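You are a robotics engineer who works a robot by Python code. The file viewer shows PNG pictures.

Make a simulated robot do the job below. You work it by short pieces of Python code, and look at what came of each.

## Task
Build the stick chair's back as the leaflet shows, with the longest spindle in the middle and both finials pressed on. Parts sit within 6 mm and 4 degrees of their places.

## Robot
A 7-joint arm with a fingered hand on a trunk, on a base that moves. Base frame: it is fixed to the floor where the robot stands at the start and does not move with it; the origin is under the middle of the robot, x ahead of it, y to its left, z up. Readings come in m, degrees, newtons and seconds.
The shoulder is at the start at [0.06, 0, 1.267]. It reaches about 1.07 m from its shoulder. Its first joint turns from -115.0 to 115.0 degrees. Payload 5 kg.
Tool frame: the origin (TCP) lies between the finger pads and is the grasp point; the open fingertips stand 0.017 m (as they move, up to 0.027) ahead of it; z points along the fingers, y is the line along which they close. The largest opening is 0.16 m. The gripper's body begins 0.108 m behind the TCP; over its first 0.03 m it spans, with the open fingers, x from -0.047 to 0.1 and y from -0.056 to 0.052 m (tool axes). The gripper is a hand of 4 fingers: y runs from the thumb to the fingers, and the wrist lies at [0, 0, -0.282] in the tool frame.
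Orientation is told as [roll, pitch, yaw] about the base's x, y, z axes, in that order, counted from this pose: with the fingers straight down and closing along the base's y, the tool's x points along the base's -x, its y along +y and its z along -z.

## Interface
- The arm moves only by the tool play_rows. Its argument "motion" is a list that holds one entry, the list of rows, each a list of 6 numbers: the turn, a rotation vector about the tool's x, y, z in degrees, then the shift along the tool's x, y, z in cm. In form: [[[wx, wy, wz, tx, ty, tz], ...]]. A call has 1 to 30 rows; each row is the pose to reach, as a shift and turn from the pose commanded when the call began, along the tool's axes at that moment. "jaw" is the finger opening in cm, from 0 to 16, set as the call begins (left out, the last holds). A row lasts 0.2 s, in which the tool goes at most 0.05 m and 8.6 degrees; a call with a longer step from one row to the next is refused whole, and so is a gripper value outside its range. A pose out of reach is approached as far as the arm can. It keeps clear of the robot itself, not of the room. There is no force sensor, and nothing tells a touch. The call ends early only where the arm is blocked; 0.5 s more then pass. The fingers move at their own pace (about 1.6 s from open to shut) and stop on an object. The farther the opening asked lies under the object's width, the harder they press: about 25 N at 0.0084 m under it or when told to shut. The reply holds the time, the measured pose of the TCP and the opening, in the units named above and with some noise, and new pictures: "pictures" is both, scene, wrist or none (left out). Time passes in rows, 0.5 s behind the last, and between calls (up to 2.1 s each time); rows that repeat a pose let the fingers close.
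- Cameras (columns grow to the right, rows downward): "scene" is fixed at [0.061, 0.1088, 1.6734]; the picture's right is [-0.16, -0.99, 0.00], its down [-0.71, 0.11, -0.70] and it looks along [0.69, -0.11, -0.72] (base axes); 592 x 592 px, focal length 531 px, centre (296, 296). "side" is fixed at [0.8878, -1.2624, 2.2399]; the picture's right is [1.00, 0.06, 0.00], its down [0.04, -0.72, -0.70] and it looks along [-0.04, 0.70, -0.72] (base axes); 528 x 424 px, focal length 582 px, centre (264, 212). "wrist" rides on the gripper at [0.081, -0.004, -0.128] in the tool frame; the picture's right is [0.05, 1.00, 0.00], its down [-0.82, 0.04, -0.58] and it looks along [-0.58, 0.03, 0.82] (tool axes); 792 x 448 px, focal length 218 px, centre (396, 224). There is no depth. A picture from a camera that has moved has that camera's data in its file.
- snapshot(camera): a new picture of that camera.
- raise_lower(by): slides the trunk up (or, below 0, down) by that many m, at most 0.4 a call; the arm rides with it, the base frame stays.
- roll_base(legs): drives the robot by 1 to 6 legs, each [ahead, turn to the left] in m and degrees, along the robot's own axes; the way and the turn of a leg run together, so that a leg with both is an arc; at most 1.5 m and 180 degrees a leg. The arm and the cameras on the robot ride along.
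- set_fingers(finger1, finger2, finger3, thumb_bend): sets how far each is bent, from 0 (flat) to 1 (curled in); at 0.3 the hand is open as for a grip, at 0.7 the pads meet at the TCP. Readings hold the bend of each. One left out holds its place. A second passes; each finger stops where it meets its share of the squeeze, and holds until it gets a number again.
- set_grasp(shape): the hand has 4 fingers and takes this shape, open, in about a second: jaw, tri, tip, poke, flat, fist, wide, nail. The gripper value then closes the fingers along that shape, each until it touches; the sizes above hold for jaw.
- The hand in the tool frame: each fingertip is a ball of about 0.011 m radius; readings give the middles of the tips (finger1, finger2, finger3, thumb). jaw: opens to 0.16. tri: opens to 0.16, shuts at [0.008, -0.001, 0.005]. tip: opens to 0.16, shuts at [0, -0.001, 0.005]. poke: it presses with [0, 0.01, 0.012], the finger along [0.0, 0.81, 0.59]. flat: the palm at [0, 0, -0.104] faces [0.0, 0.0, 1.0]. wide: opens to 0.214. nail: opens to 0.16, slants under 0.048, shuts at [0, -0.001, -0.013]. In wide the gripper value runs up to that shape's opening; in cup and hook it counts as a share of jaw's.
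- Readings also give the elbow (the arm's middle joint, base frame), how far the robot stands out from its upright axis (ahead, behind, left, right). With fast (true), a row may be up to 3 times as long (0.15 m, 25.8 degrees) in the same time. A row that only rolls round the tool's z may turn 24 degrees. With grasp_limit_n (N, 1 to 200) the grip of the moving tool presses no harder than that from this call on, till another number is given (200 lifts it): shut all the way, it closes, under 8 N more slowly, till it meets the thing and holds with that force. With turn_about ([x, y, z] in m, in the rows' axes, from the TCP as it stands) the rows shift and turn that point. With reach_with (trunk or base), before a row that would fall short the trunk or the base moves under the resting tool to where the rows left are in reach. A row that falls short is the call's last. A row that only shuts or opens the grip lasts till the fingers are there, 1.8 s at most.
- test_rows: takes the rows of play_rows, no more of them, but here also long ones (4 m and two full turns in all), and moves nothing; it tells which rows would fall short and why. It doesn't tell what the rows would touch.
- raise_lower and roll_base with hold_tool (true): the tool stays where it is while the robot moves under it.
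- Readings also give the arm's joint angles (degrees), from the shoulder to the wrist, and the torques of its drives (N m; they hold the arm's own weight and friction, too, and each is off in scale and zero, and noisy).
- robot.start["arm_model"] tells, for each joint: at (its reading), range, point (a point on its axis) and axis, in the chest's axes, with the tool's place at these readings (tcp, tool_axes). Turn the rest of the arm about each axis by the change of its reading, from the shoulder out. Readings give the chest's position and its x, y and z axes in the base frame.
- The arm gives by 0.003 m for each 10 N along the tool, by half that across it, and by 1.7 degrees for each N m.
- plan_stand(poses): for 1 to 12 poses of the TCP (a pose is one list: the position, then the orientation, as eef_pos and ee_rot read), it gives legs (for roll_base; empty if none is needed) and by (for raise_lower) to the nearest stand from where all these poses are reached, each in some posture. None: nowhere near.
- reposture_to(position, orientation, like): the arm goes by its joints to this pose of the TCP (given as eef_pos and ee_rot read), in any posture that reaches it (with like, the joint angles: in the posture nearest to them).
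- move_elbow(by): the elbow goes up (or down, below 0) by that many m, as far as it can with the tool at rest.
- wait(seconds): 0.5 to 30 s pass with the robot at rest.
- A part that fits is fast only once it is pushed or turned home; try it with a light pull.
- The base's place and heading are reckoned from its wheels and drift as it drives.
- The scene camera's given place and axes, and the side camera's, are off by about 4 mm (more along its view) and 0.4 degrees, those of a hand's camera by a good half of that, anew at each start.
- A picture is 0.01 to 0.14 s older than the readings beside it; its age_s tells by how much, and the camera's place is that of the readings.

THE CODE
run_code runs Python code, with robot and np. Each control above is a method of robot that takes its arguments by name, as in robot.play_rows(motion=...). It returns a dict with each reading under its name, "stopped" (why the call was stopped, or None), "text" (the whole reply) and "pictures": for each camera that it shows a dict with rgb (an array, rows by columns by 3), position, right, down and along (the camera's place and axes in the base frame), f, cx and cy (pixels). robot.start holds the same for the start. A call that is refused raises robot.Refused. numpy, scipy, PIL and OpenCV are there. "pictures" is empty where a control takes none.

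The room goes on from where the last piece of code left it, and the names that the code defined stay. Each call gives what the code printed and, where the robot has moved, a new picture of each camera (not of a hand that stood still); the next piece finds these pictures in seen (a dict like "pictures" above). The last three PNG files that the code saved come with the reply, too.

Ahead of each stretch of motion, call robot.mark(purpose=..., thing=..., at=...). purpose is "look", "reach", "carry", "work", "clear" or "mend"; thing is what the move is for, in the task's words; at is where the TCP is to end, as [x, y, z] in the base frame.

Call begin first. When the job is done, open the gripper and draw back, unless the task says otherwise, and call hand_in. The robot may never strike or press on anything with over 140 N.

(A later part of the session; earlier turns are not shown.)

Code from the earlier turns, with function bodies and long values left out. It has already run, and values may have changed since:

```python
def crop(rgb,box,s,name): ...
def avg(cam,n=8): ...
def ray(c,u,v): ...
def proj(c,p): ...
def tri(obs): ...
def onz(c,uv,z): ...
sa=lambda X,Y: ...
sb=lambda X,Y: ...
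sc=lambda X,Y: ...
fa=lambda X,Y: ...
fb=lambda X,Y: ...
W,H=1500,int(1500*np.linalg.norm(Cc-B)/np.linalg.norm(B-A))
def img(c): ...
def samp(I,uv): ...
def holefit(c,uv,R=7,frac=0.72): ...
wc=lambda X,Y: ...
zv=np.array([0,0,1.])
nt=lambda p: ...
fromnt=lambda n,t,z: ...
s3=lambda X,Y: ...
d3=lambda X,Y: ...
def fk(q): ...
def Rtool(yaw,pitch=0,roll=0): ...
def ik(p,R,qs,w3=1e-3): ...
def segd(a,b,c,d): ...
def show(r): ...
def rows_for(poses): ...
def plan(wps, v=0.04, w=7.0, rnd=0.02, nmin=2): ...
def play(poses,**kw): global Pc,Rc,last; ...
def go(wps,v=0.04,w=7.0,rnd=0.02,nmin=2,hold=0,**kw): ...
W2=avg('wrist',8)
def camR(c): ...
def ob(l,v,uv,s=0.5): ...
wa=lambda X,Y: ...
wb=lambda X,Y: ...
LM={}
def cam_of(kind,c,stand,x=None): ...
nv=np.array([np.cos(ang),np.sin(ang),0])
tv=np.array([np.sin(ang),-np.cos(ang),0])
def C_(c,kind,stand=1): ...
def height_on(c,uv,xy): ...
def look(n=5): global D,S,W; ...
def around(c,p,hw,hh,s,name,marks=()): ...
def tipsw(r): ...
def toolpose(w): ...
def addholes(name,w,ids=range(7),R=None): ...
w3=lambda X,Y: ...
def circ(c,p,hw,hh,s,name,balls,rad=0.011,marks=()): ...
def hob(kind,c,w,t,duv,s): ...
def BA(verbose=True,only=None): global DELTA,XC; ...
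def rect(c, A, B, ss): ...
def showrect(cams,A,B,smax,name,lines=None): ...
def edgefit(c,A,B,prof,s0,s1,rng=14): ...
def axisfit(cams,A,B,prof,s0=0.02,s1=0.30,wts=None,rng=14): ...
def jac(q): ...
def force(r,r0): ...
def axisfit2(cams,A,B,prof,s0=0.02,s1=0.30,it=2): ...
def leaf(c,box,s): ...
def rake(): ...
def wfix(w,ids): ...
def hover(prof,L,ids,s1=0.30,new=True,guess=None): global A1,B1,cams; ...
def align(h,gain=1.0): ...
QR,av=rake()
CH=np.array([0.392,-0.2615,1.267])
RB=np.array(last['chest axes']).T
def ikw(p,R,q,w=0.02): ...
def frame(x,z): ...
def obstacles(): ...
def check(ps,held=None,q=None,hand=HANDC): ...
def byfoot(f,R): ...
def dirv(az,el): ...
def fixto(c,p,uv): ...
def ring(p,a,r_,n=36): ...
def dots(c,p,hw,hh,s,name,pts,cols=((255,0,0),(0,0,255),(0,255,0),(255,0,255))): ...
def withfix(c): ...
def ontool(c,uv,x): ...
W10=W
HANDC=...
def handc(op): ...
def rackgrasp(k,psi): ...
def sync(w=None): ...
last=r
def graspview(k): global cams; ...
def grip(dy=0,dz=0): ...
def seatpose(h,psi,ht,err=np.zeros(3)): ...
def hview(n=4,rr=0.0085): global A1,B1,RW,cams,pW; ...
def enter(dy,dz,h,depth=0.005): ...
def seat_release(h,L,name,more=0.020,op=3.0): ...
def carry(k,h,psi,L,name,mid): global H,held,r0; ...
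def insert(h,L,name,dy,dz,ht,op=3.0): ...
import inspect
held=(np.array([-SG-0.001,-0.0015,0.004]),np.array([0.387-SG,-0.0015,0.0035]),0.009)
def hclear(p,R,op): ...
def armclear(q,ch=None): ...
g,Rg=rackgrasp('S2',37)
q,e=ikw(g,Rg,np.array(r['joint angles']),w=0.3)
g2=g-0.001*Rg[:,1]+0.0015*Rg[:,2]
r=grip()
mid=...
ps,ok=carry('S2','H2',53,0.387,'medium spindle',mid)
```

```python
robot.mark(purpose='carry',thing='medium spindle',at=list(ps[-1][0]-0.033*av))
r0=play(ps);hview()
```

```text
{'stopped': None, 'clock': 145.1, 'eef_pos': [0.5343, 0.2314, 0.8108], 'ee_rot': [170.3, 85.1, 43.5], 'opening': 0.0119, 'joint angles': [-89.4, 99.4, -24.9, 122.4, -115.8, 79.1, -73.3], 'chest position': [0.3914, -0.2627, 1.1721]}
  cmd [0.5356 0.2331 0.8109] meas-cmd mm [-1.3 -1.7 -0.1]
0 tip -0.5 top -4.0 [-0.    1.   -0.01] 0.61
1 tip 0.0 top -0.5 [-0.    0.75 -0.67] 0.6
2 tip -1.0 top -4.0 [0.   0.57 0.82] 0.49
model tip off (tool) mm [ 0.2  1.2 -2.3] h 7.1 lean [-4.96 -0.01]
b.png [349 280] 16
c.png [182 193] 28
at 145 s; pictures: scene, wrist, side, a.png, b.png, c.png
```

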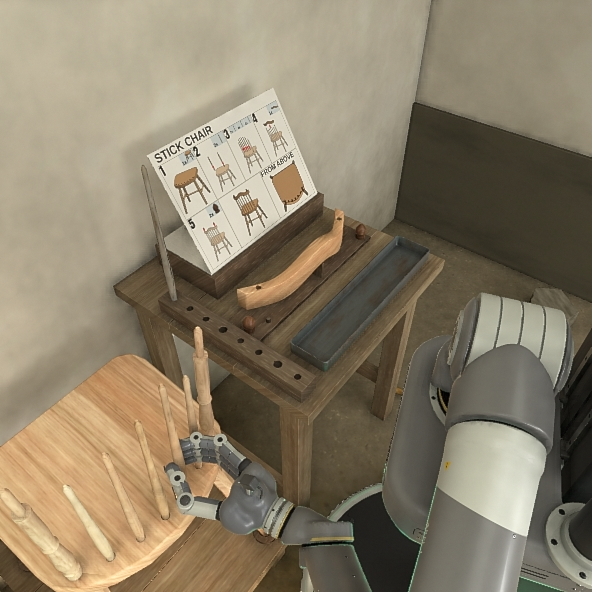

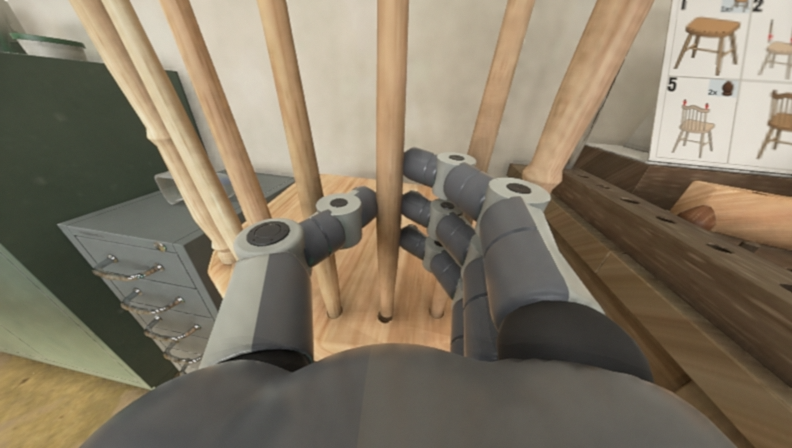

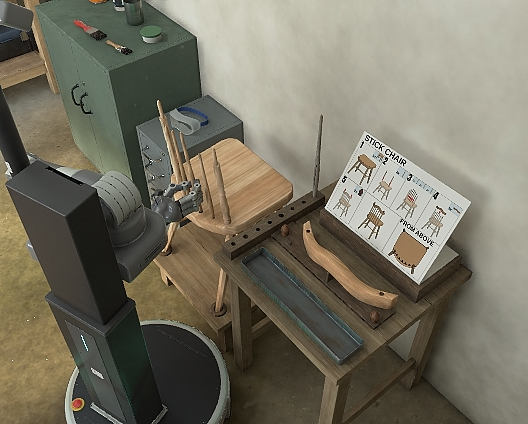

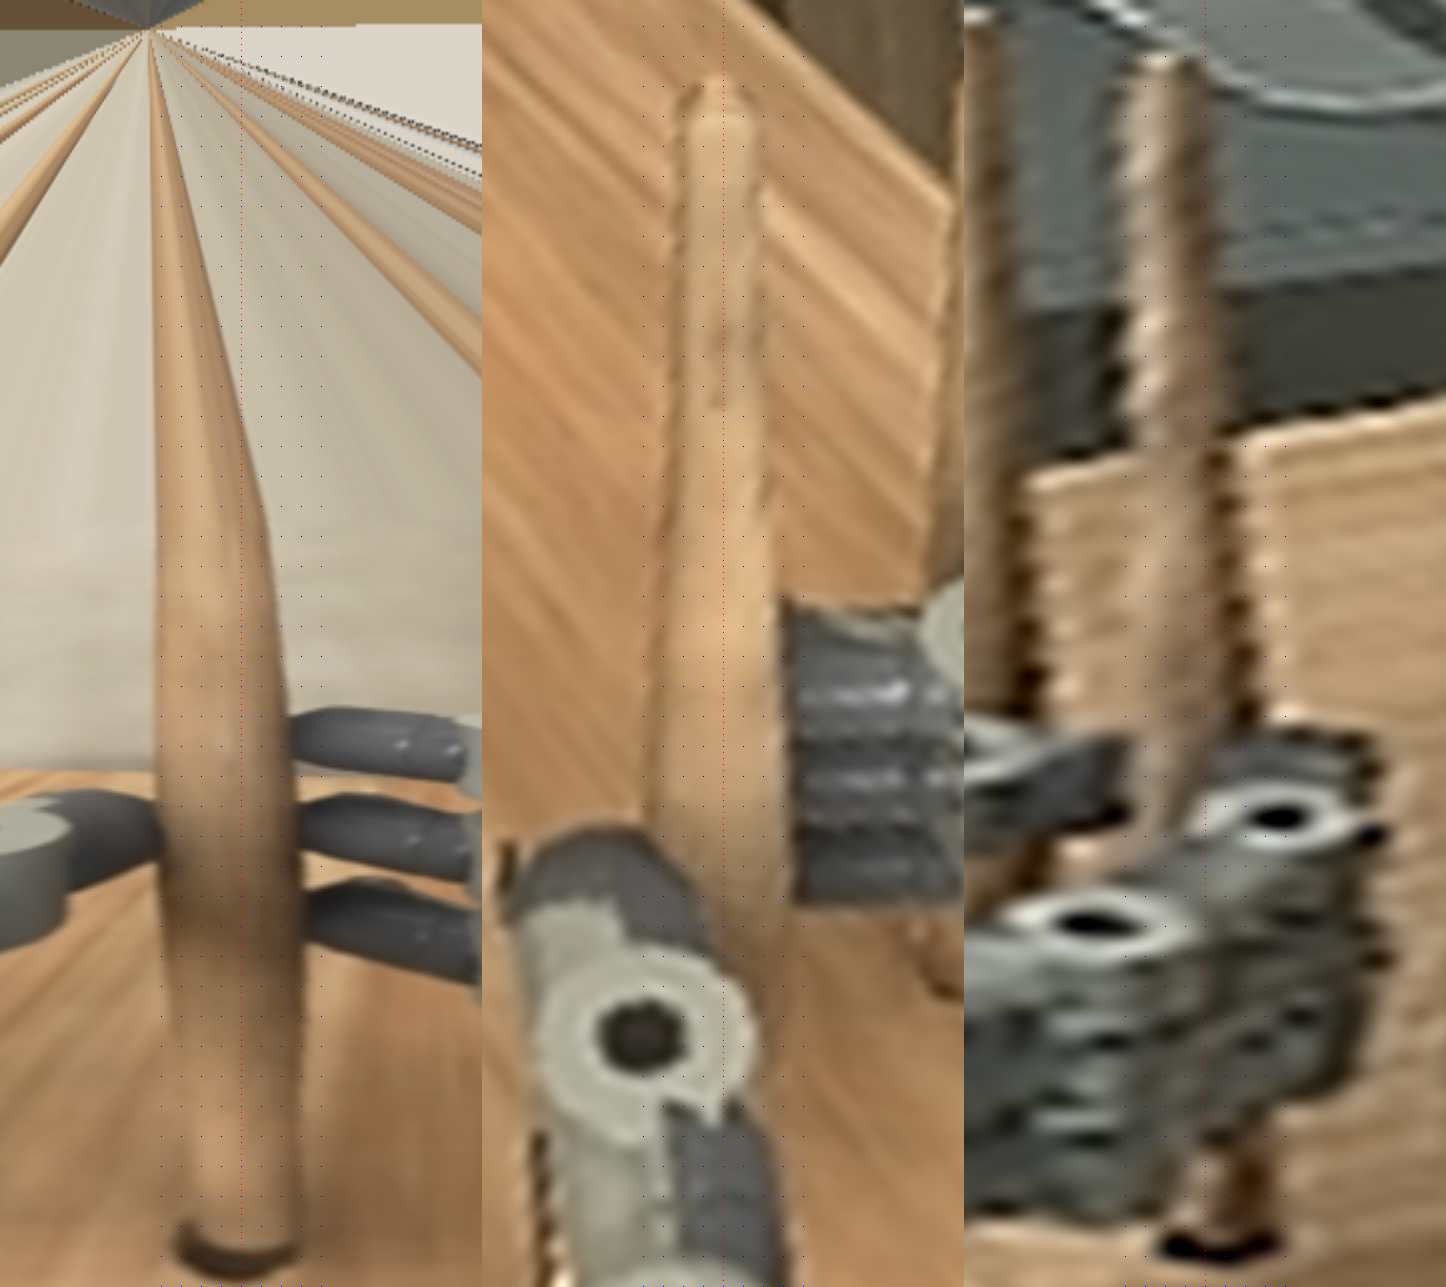

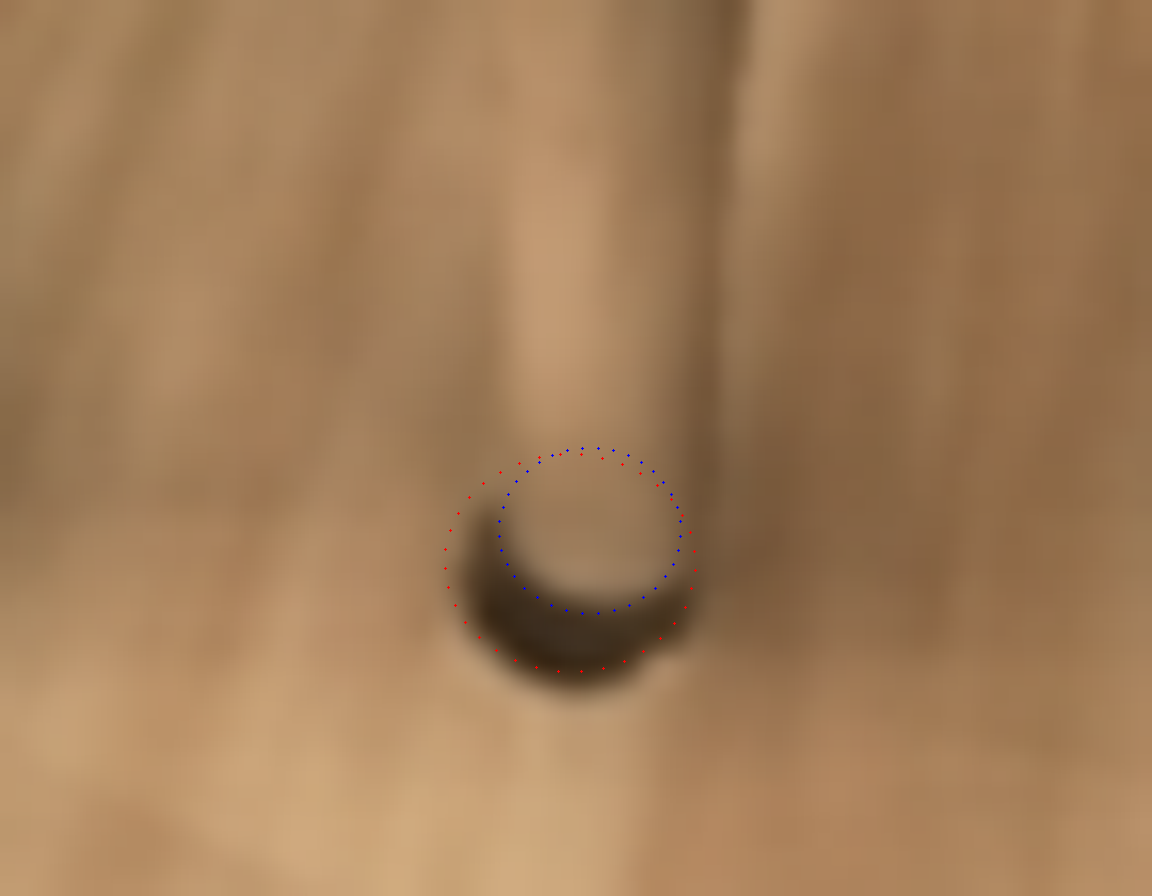

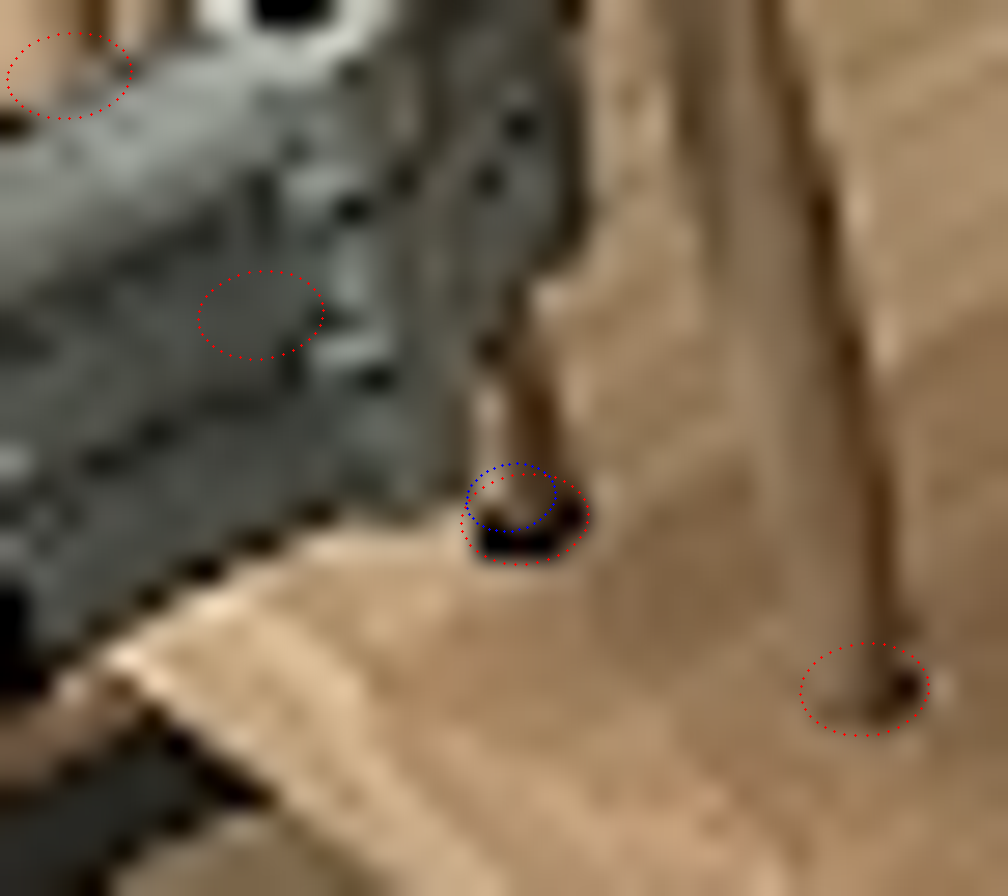

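```python
insert('H2',0.387,'medium spindle',-0.0011,0.0008,0.007,op=2.7)
print(last['opening'],last['fingertips'])
```

```text
{'stopped': None, 'clock': 146.4, 'eef_pos': [0.5355, 0.2333, 0.7993], 'ee_rot': [169.7, 85.1, 42.9], 'opening': 0.0119, 'joint angles': [-89.0, 100.7, -24.6, 120.4, -115.3, 79.2, -74.0], 'chest position': [0.3914, -0.2626, 1.1721]}
  cmd [0.5361 0.2351 0.798 ] meas-cmd mm [-0.6 -1.8  1.3]
(array([ 0. , -0.4,  0. ]), array([-0.2,  0.2, -0.1,  0. , -0.1,  0. ,  0.1])) [[0.0296, 0.0134, 0.006], [0.0001, 0.0148, 0.0072], [-0.0301, 0.0159, 0.0067], [-0.0006, -0.0205, 0.0037]]
sunk 0.011499999999999955
t.png origin 349 282 scale 10
{'stopped': None, 'clock': 147.7, 'eef_pos': [0.5359, 0.2367, 0.778], 'ee_rot': [169.3, 85.1, 42.3], 'opening': 0.0118, 'joint angles': [-84.1, 101.2, -22.3, 117.1, -119.2, 85.2, -77.7], 'chest position': [0.3918, -0.2625, 1.1714]}
  cmd [0.5373 0.2363 0.7781] meas-cmd mm [-1.4  0.4 -0.1]
(array([0.8, 0.8, 0.6]), array([ 0.1,  0.1,  0. , -0.2,  0.2,  0.2,  0.1]))
{'stopped': None, 'clock': 148.9, 'eef_pos': [0.5359, 0.2367, 0.7783], 'ee_rot': [170.0, 85.1, 43.1], 'opening': 0.0256, 'joint angles': [-84.1, 101.2, -22.4, 117.1, -119.3, 85.2, -77.5], 'chest position': [0.3917, -0.2627, 1.1713]}
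  cmd [0.5373 0.2363 0.7781] meas-cmd mm [-1.4  0.4  0.2]
0.0256 [[0.03, 0.0234, 0.007], [0.0006, 0.0242, 0.0075], [-0.0301, 0.0229, 0.0066], [-0.0002, -0.0263, 0.0044]]
at 149 s; pictures: scene, wrist, side, t.png
```

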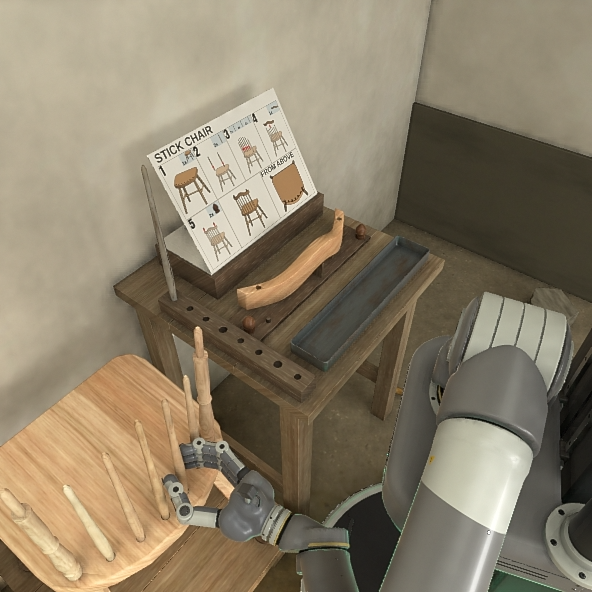

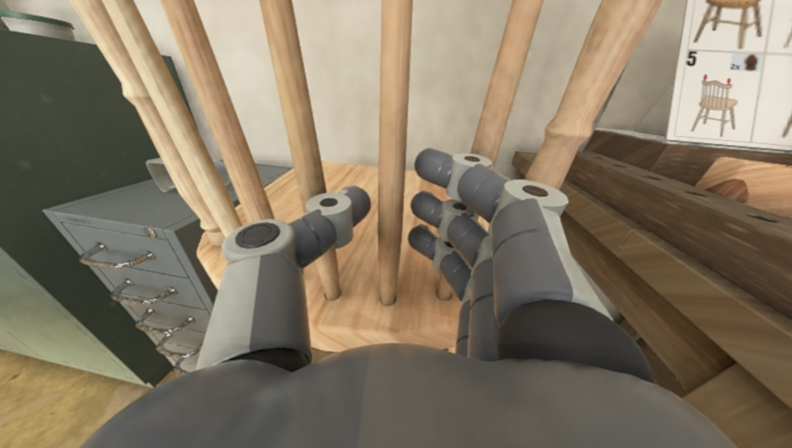

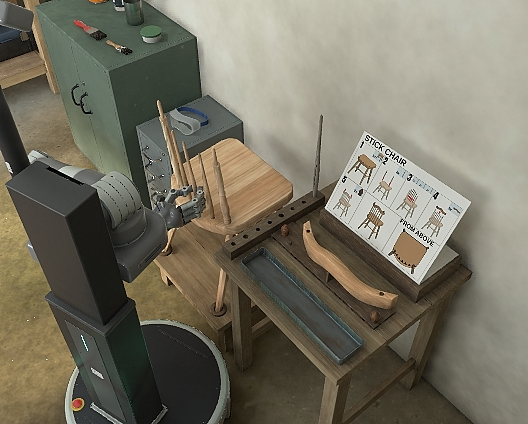

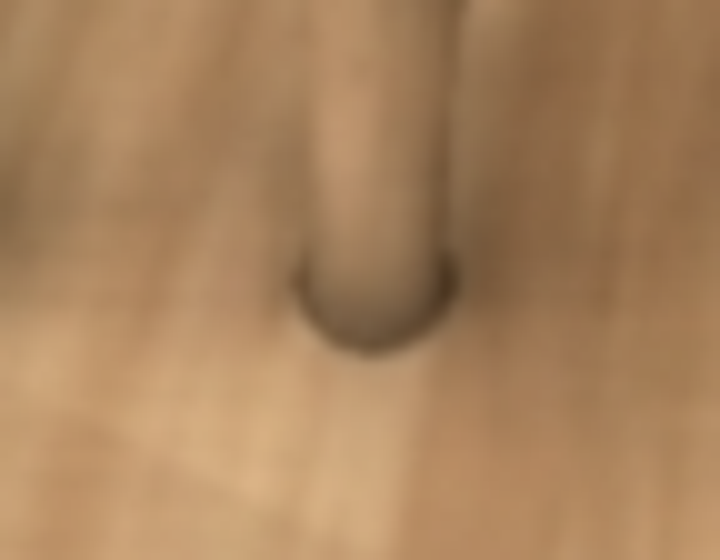

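```python
look(10);S20,D20,W20=S,D,W
crop(S['rgb'],(0,310,240,592),5,'a.png');crop(D['rgb'],(145,90,245,235),9,'b.png');crop(S['rgb'],(225,195,385,345),8,'c.png')
```

```text
at 149 s; pictures: a.png, b.png, c.png
```

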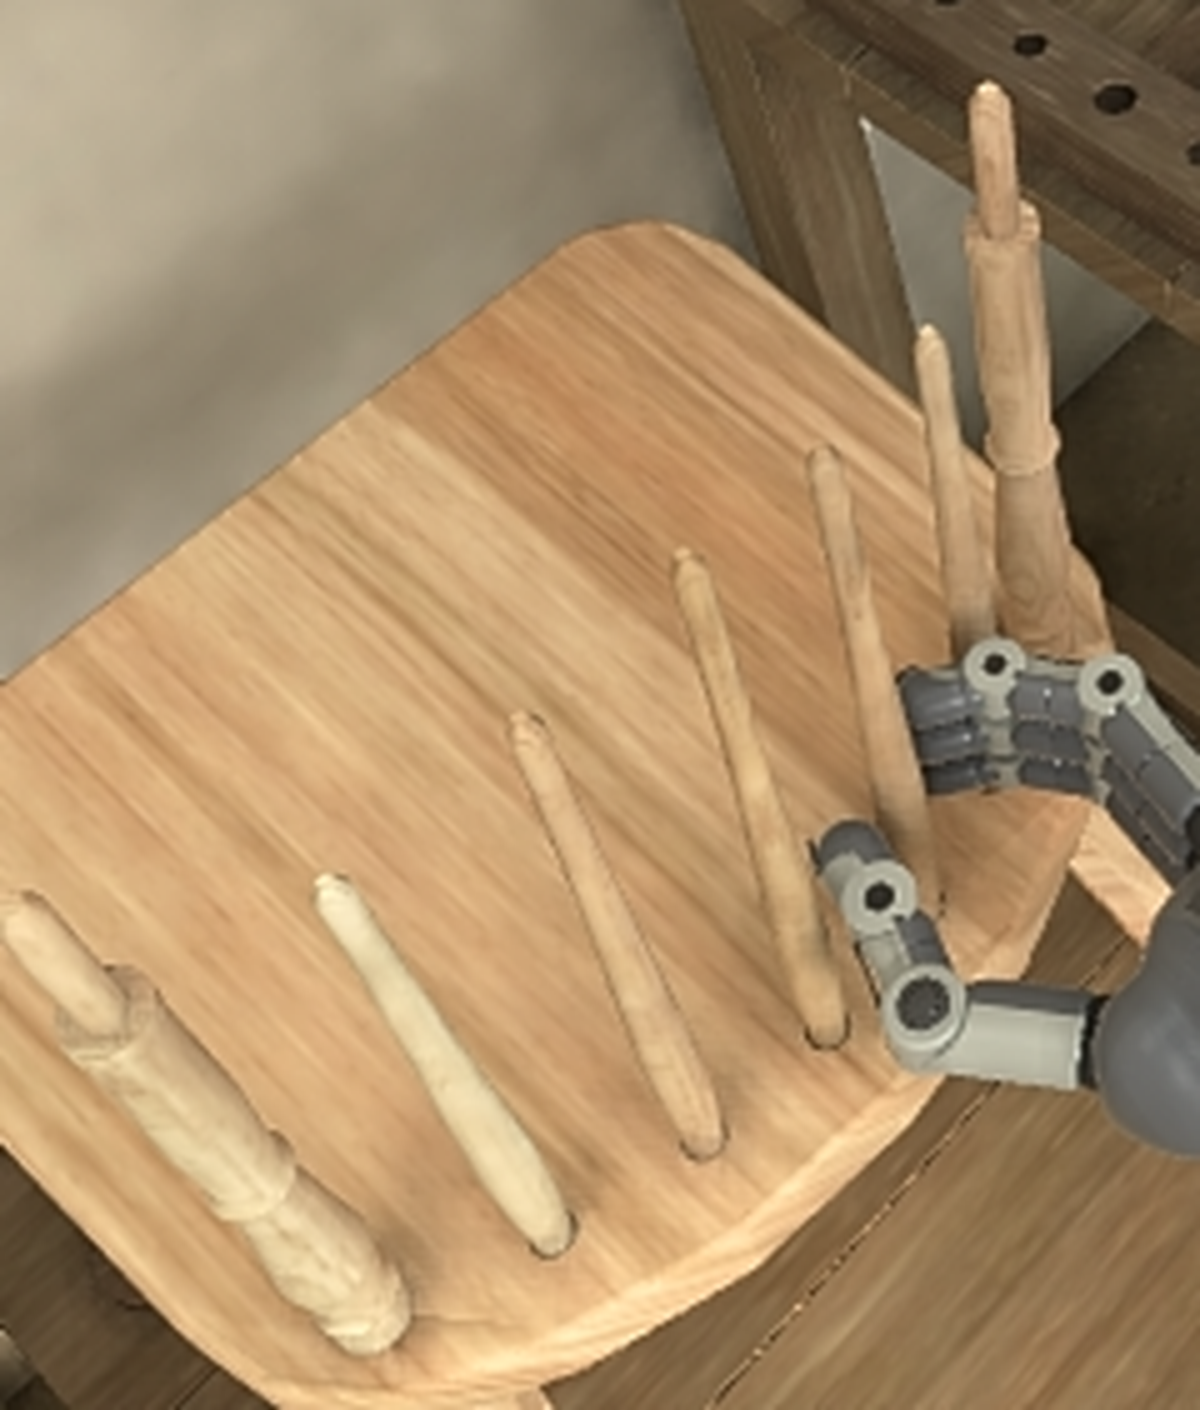

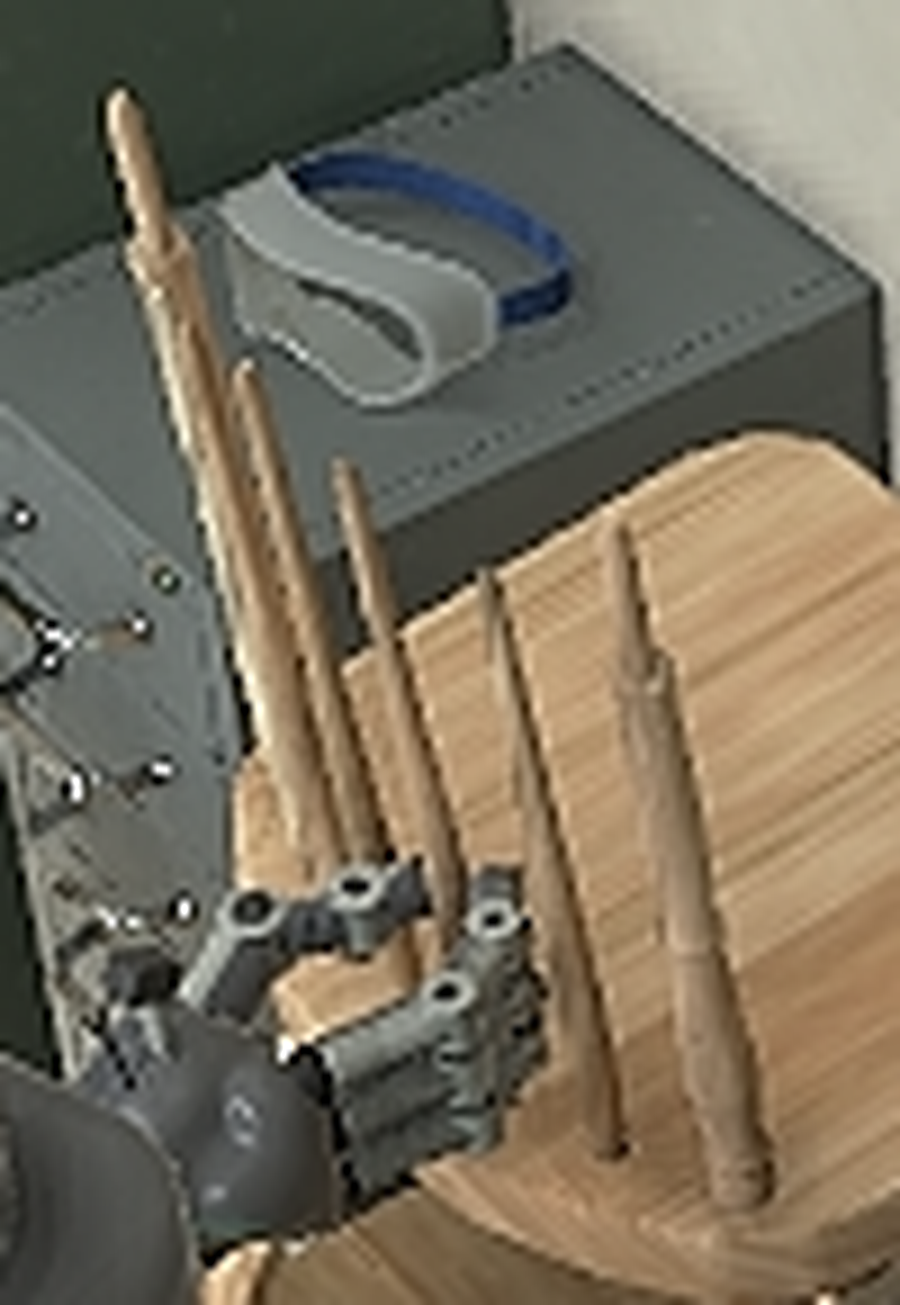

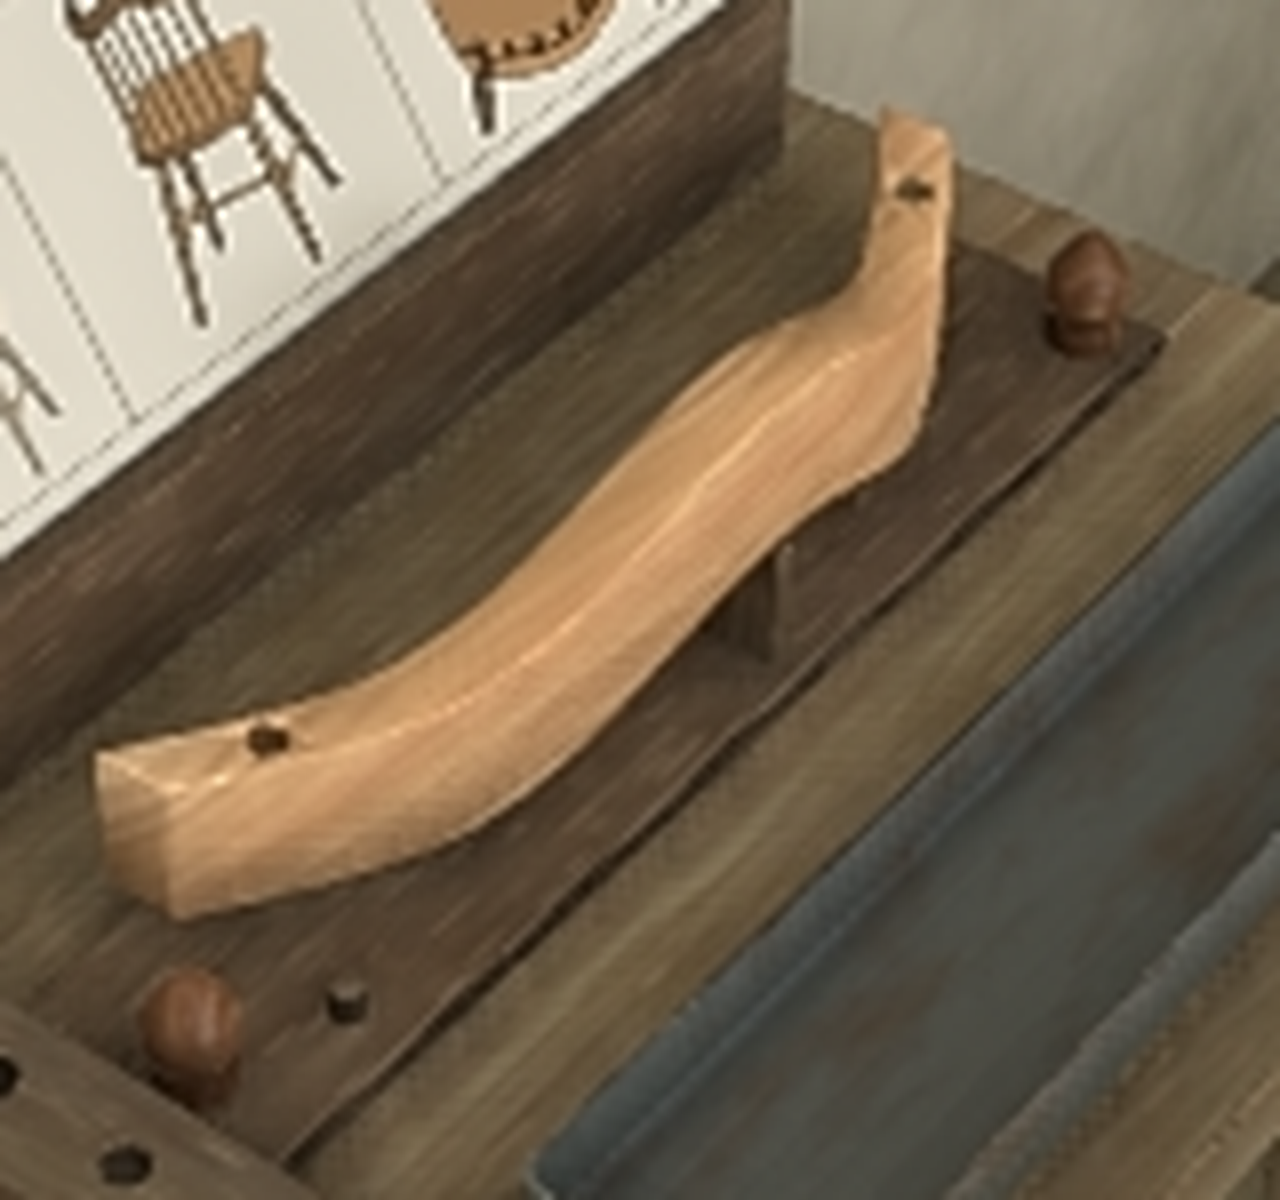

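```python
cs_,cd_=C_(S20,'scene'),C_(D20,'side')
ts={'H0':(988,88),'H1':(928,331),'H2':(820,452),'H3':(683,556),'H4':(522,718),'H5':(326,881),'H6':(18,898)}
td={'H6':(118,93),'H3':(244,364),'H2':(342,461),'H1':(487,572),'H0':(614,522)}
TOP={}
for k in ts:
    us=(ts[k][0]/5,310+ts[k][1]/5)
    if k in td:
        p,e=tri([(cs_,us),(cd_,(145+td[k][0]/9,90+td[k][1]/9))]);TOP[k]=p
        d=p-LM[k];print(k,nt(p).round(4),np.round(e,4),'L',np.linalg.norm(d).round(4),'lean',np.degrees(np.arctan(nt(d)[:2]/d[2])).round(2))
    else:
        o,dr=ray(cs_,*us)
        for L in ([0.35,0.357,0.364] if k=='H4' else [0.325,0.33,0.335]):
            s=np.linspace(0.5,1.2,7001);P_=o+s[:,None]*dr;i=np.argmin(abs(np.linalg.norm(P_-LM[k],axis=1)-L)+(P_[:,2]<0.9));d=P_[i]-LM[k]
            print(k,L,nt(P_[i]).round(4),np.degrees(np.arctan(nt(d)[:2]/d[2])).round(2))
crop(D20['rgb'],(275,205,410,330),9,'a.png')
crop(W2['rgb'],(0,0,792,448),1.8,'b.png');crop(W10['rgb'],(0,0,792,448),1.8,'c.png')
```

```text
H0 [0.5721 0.3069 1.0478] [0. 0.] L 0.3763 lean [-5.72  0.36]
H1 [0.5509 0.2508 0.9991] [0.0001 0.0001] L 0.3282 lean [-5.33  0.19]
H2 [0.529  0.1918 1.0244] [0.0008 0.0008] L 0.3545 lean [-5.77 -0.46]
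H3 [0.5219 0.1405 1.0419] [0.0005 0.0005] L 0.3723 lean [-5.69  0.12]
H4 0.35 [0.5309 0.0872 1.02  ] [-5.48  0.48]
H4 0.357 [0.5266 0.0861 1.0267] [-6.06  0.29]
H4 0.364 [0.5225 0.0849 1.0332] [-6.6  0.1]
H5 0.325 [0.549  0.0299 0.9959] [-5.58  0.23]
H5 0.33 [0.546  0.0295 1.0006] [-6.02  0.15]
H5 0.335 [0.543  0.0291 1.0053] [-6.45  0.08]
H6 [ 0.5696 -0.0233  1.0517] [0.0009 0.0009] L 0.3806 lean [-5.9   0.62]
at 149 s; pictures: a.png, b.png, c.png
```

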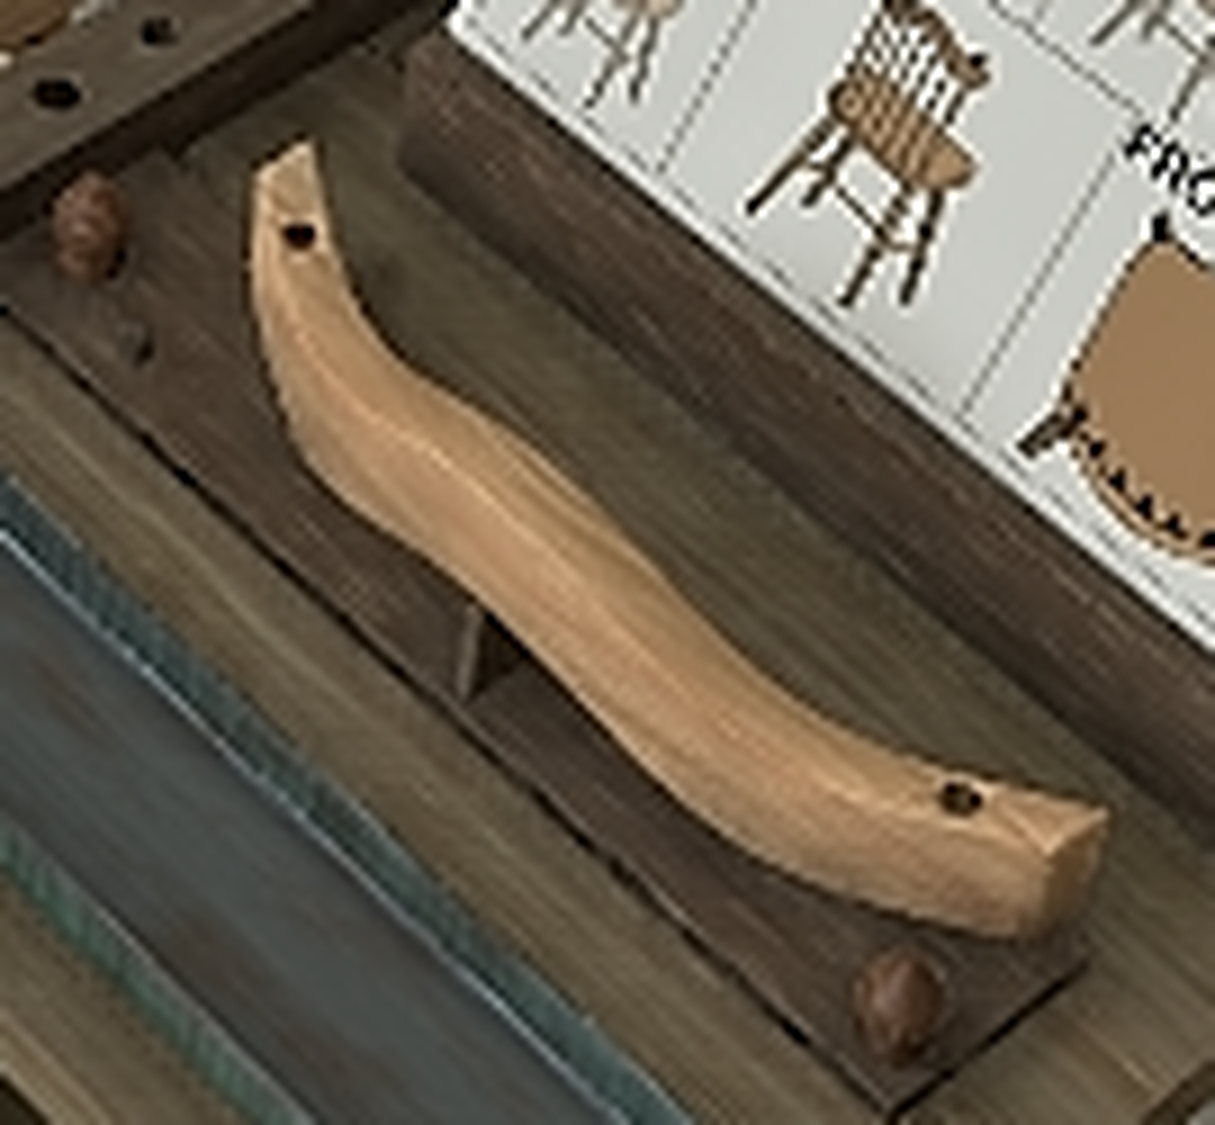

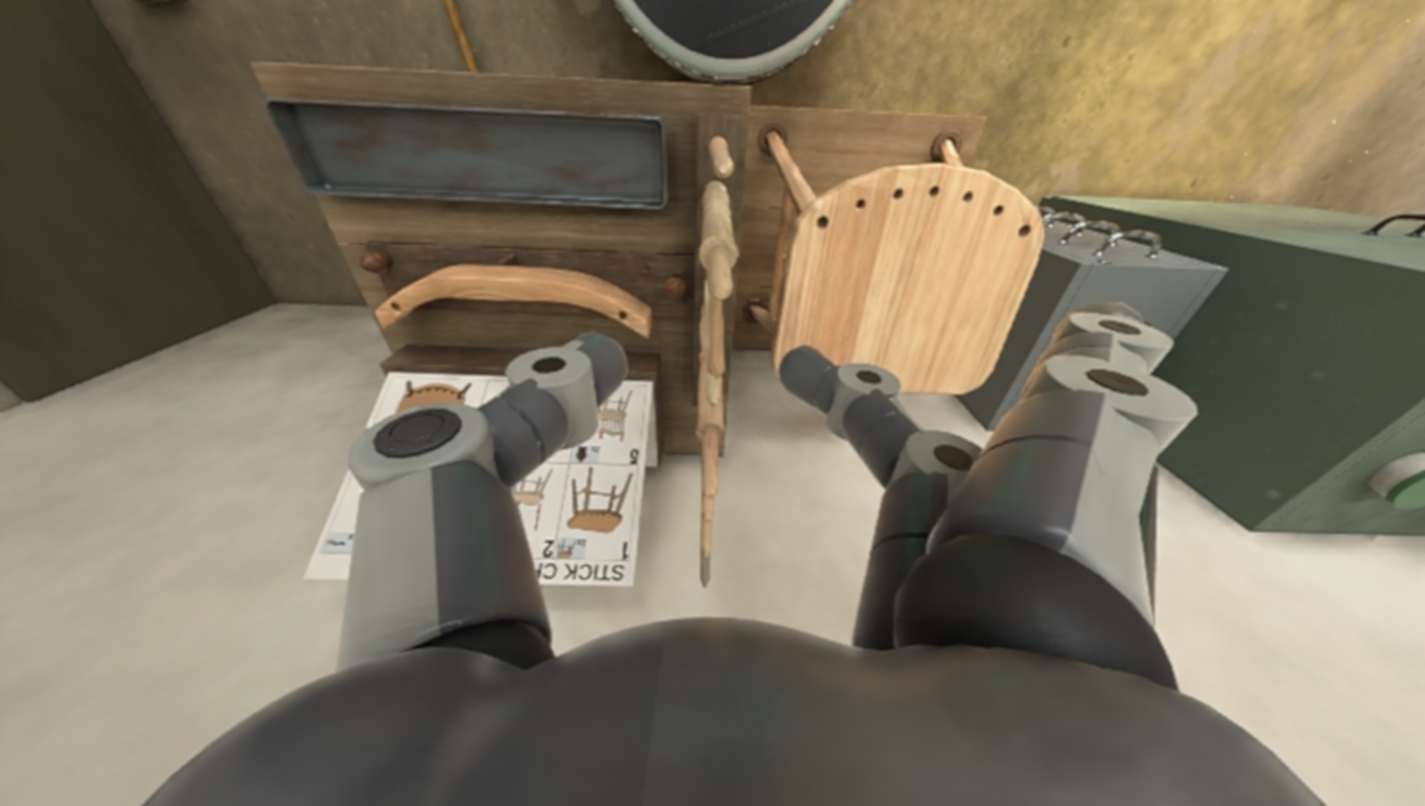

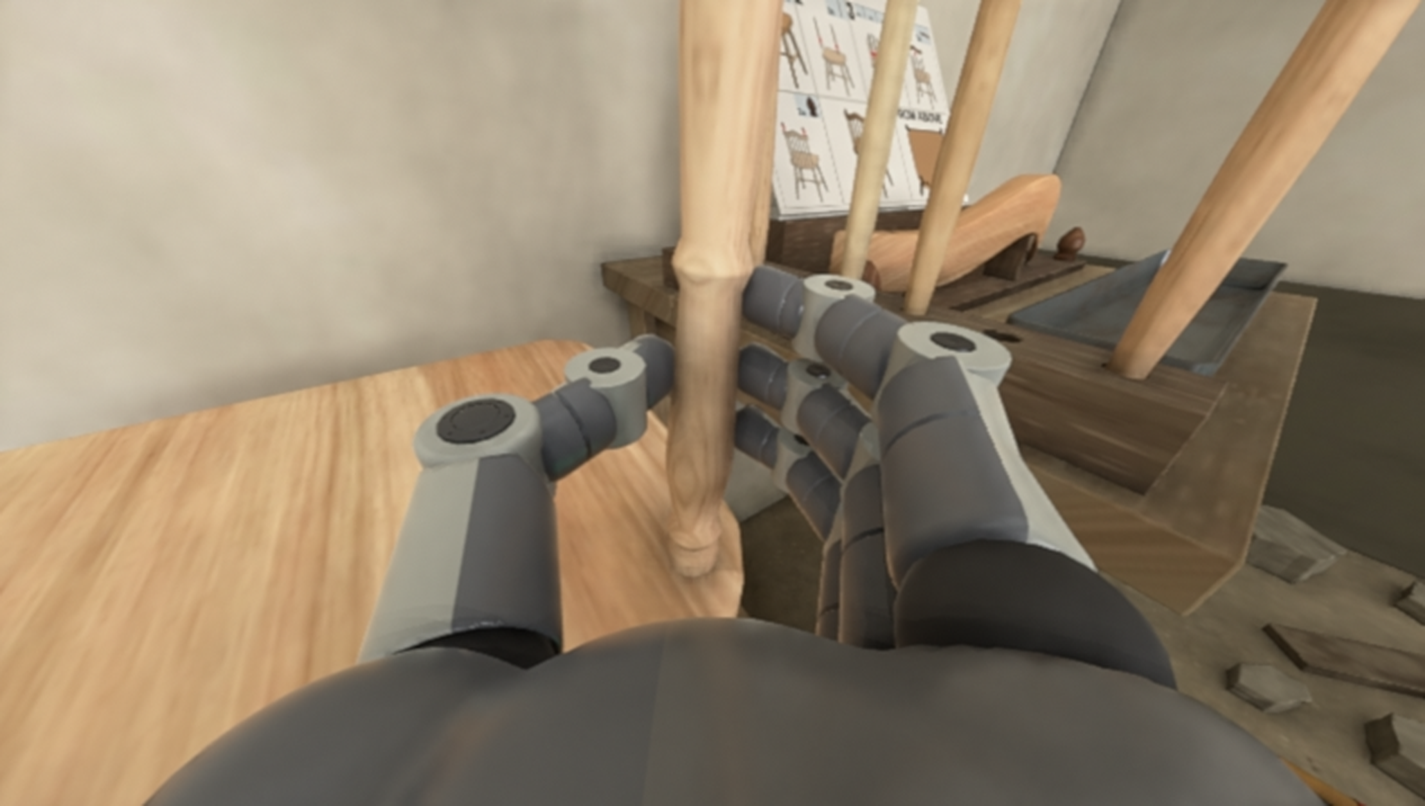

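```python
sc=lambda u,v:(225+u/8,195+v/8);sd=lambda u,v:(275+u/9,205+v/9)
for nm,a,b in [('e0 top far',sc(97,753),sd(308,140)),('e0 top near',sc(168,800),sd(255,178)),('e1 top far',sc(886,105),sd(1105,810)),('e1 top near',sc(948,135),sd(1045,855)),('h0',sc(268,741),sd(299,234)),('h1',sc(913,191),sd(961,798)),('F0',sc(192,1022),sd(90,215)),('F1',sc(1090,280),sd(898,995)),('peg',sc(347,990),sd(130,338)),('block corner',sc(777,662),sd(465,697)),('board corner',sc(1165,340),sd(890,1105))]:
    p,e=tri([(cs_,a),(cd_,b)]);print(nm,nt(p).round(4),np.round(e,4))
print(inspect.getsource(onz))
for z in (0.742,0.746,0.75,0.755,0.76):
    print(z,nt(onz(cs_,*sc(176,920),z)).round(4),nt(onz(cs_,*sc(106,865),z)).round(4),nt(onz(cd_,*sd(1025,935),z)).round(4),nt(onz(cd_,*sd(1090,885),z)).round(4))
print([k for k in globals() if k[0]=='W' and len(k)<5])
```

```text
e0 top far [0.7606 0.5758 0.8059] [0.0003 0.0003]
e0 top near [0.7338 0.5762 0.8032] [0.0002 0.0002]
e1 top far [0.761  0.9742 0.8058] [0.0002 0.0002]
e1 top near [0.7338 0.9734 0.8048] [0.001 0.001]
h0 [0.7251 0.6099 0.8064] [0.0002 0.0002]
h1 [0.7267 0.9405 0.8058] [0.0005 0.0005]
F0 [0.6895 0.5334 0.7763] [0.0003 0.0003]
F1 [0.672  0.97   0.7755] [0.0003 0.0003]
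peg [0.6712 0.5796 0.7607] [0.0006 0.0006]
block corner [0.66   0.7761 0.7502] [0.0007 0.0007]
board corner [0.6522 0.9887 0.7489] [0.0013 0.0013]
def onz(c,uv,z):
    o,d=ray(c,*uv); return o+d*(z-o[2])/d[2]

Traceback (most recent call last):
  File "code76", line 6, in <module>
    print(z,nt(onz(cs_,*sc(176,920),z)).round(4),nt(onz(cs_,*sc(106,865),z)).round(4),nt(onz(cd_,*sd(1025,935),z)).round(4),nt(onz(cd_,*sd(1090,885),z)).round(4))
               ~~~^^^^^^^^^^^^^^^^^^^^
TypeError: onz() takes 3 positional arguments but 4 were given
at 149 s; pictures: none, as the robot has not moved
```

```python
for z in (0.742,0.746,0.75,0.755,0.76,0.765):
    print(z,nt(onz(cs_,sc(176,920),z)).round(4),nt(onz(cs_,sc(106,865),z)).round(4),nt(onz(cd_,sd(1025,935),z)).round(4),nt(onz(cd_,sd(1090,885),z)).round(4))
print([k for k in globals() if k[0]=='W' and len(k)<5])
# model: centre line n = nm + c*(t-tm)^2
tm=0.7753;nh=0.7259;c2=0.0505/0.166**2
def railn(t,side): return nh-0.0505+c2*(t-tm)**2+side*0.0135
def onsurf(c,uv,side):
    o,d=ray(c,*uv);s=np.linspace(0.7,2.2,15001);P_=o+s[:,None]*d;N=P_@nv;T=P_@tv
    e=abs(N-railn(T,side))+(abs(T-tm)>0.21);i=np.argmin(e);return np.array([N[i],T[i]-tm,P_[i,2]]).round(4)
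print('top near',[onsurf(cs_,sc(*u),-1) for u in [(168,800),(300,757),(400,730),(500,678),(600,605),(700,487),(770,412),(830,368),(880,342)]])
print('top far',[onsurf(cs_,sc(*u),1) for u in [(97,753),(250,720),(380,672),(500,585),(600,480),(700,378),(760,338),(830,300)]])
print('bot near',[onsurf(cs_,sc(*u),-1) for u in [(176,920),(300,893),(450,840),(560,765),(650,670),(720,595),(800,522),(870,478),(915,440)]])
print('side top near',[onsurf(cd_,sd(*u),-1) for u in [(275,280),(330,375),(400,432),(470,480),(540,545),(620,640),(700,715),(800,780),(900,812),(1045,855)]])
print('side bot near',[onsurf(cd_,sd(*u),-1) for u in [(300,460),(370,525),(450,580),(530,655),(620,750),(720,840),(850,900),(1025,935)]])
```

```text
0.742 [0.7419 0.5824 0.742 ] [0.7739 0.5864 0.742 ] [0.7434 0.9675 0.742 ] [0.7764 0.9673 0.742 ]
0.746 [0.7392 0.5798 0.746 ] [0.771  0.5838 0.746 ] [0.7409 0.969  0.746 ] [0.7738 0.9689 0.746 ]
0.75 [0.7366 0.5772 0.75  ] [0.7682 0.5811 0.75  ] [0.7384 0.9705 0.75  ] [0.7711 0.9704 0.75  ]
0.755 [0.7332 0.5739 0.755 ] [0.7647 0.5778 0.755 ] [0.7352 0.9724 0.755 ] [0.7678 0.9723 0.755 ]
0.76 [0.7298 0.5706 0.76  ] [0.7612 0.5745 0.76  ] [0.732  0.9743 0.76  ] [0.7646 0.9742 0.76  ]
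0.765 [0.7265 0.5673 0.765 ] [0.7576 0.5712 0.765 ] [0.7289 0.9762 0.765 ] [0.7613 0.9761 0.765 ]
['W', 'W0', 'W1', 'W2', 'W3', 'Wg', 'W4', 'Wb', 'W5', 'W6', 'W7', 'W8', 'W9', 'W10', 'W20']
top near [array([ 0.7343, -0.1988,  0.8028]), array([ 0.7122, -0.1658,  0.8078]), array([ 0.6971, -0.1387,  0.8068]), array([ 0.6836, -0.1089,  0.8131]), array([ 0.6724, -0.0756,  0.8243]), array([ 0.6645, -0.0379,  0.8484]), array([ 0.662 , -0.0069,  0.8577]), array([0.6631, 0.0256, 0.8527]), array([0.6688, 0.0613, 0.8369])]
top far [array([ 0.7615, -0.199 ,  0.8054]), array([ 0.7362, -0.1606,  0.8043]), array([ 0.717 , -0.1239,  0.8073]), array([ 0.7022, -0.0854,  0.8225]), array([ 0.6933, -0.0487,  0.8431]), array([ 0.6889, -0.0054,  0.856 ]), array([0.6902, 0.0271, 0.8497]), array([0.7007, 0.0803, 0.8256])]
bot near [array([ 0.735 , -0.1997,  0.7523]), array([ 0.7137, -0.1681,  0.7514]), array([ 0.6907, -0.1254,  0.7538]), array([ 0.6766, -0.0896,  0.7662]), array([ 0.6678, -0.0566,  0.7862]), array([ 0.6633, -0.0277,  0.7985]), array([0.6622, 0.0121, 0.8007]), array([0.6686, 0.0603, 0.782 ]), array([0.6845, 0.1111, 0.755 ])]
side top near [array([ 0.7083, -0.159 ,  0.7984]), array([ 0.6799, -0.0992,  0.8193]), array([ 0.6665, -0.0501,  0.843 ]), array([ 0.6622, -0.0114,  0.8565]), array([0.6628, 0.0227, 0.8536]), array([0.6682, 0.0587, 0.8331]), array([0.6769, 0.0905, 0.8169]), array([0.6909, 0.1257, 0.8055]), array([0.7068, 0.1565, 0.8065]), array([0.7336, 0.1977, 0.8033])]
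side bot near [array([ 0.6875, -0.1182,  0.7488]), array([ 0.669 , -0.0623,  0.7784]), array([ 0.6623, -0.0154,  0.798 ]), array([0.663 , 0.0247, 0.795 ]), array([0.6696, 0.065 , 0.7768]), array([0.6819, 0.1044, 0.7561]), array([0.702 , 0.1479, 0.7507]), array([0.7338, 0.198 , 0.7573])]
at 149 s; pictures: none, as the robot has not moved
```

```python
CH[2]=last['chest position'][2]
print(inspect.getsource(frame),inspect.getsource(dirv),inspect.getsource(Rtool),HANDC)
Rr=frame(tv,-zv);print(Rr.round(2),Rtool(133.2).round(2))
for nm,p,R in [('rail',fromnt(0.675,0.775,0.83),Rr),('railup',fromnt(0.66,0.775,0.98),Rr),('mid',fromnt(0.55,0.5,1.15),Rr),('chair',fromnt(0.512,0.14,1.15),QR@Rr),('chair',fromnt(0.52,0.14,1.05),QR@Rr)]:
    q,e=ikw(p,R,np.array([30,30,0,100,0,50,-50.]));print(nm,q.round(),round(e,4),nt(fk(q)[2][3]@RB.T+CH).round(2))
```

```text
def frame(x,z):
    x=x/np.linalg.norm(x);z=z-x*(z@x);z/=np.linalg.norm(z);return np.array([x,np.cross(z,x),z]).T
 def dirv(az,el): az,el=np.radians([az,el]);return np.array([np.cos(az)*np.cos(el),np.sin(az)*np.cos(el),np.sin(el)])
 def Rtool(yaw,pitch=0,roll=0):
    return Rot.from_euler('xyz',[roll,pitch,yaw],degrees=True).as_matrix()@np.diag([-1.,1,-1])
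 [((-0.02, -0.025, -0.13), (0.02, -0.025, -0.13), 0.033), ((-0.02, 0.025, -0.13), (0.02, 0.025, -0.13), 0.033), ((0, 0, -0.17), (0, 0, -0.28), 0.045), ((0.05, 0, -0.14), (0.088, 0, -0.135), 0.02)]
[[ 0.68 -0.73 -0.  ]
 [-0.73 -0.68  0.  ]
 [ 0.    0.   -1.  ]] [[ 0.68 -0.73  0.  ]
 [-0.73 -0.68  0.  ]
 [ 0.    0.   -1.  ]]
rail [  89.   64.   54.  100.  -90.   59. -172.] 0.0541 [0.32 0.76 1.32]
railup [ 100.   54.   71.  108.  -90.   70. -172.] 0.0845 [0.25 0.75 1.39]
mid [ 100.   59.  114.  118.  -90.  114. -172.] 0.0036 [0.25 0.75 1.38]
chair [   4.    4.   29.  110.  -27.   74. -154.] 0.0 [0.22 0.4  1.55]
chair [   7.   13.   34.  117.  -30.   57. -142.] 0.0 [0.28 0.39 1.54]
at 149 s; pictures: none, as the robot has not moved
```

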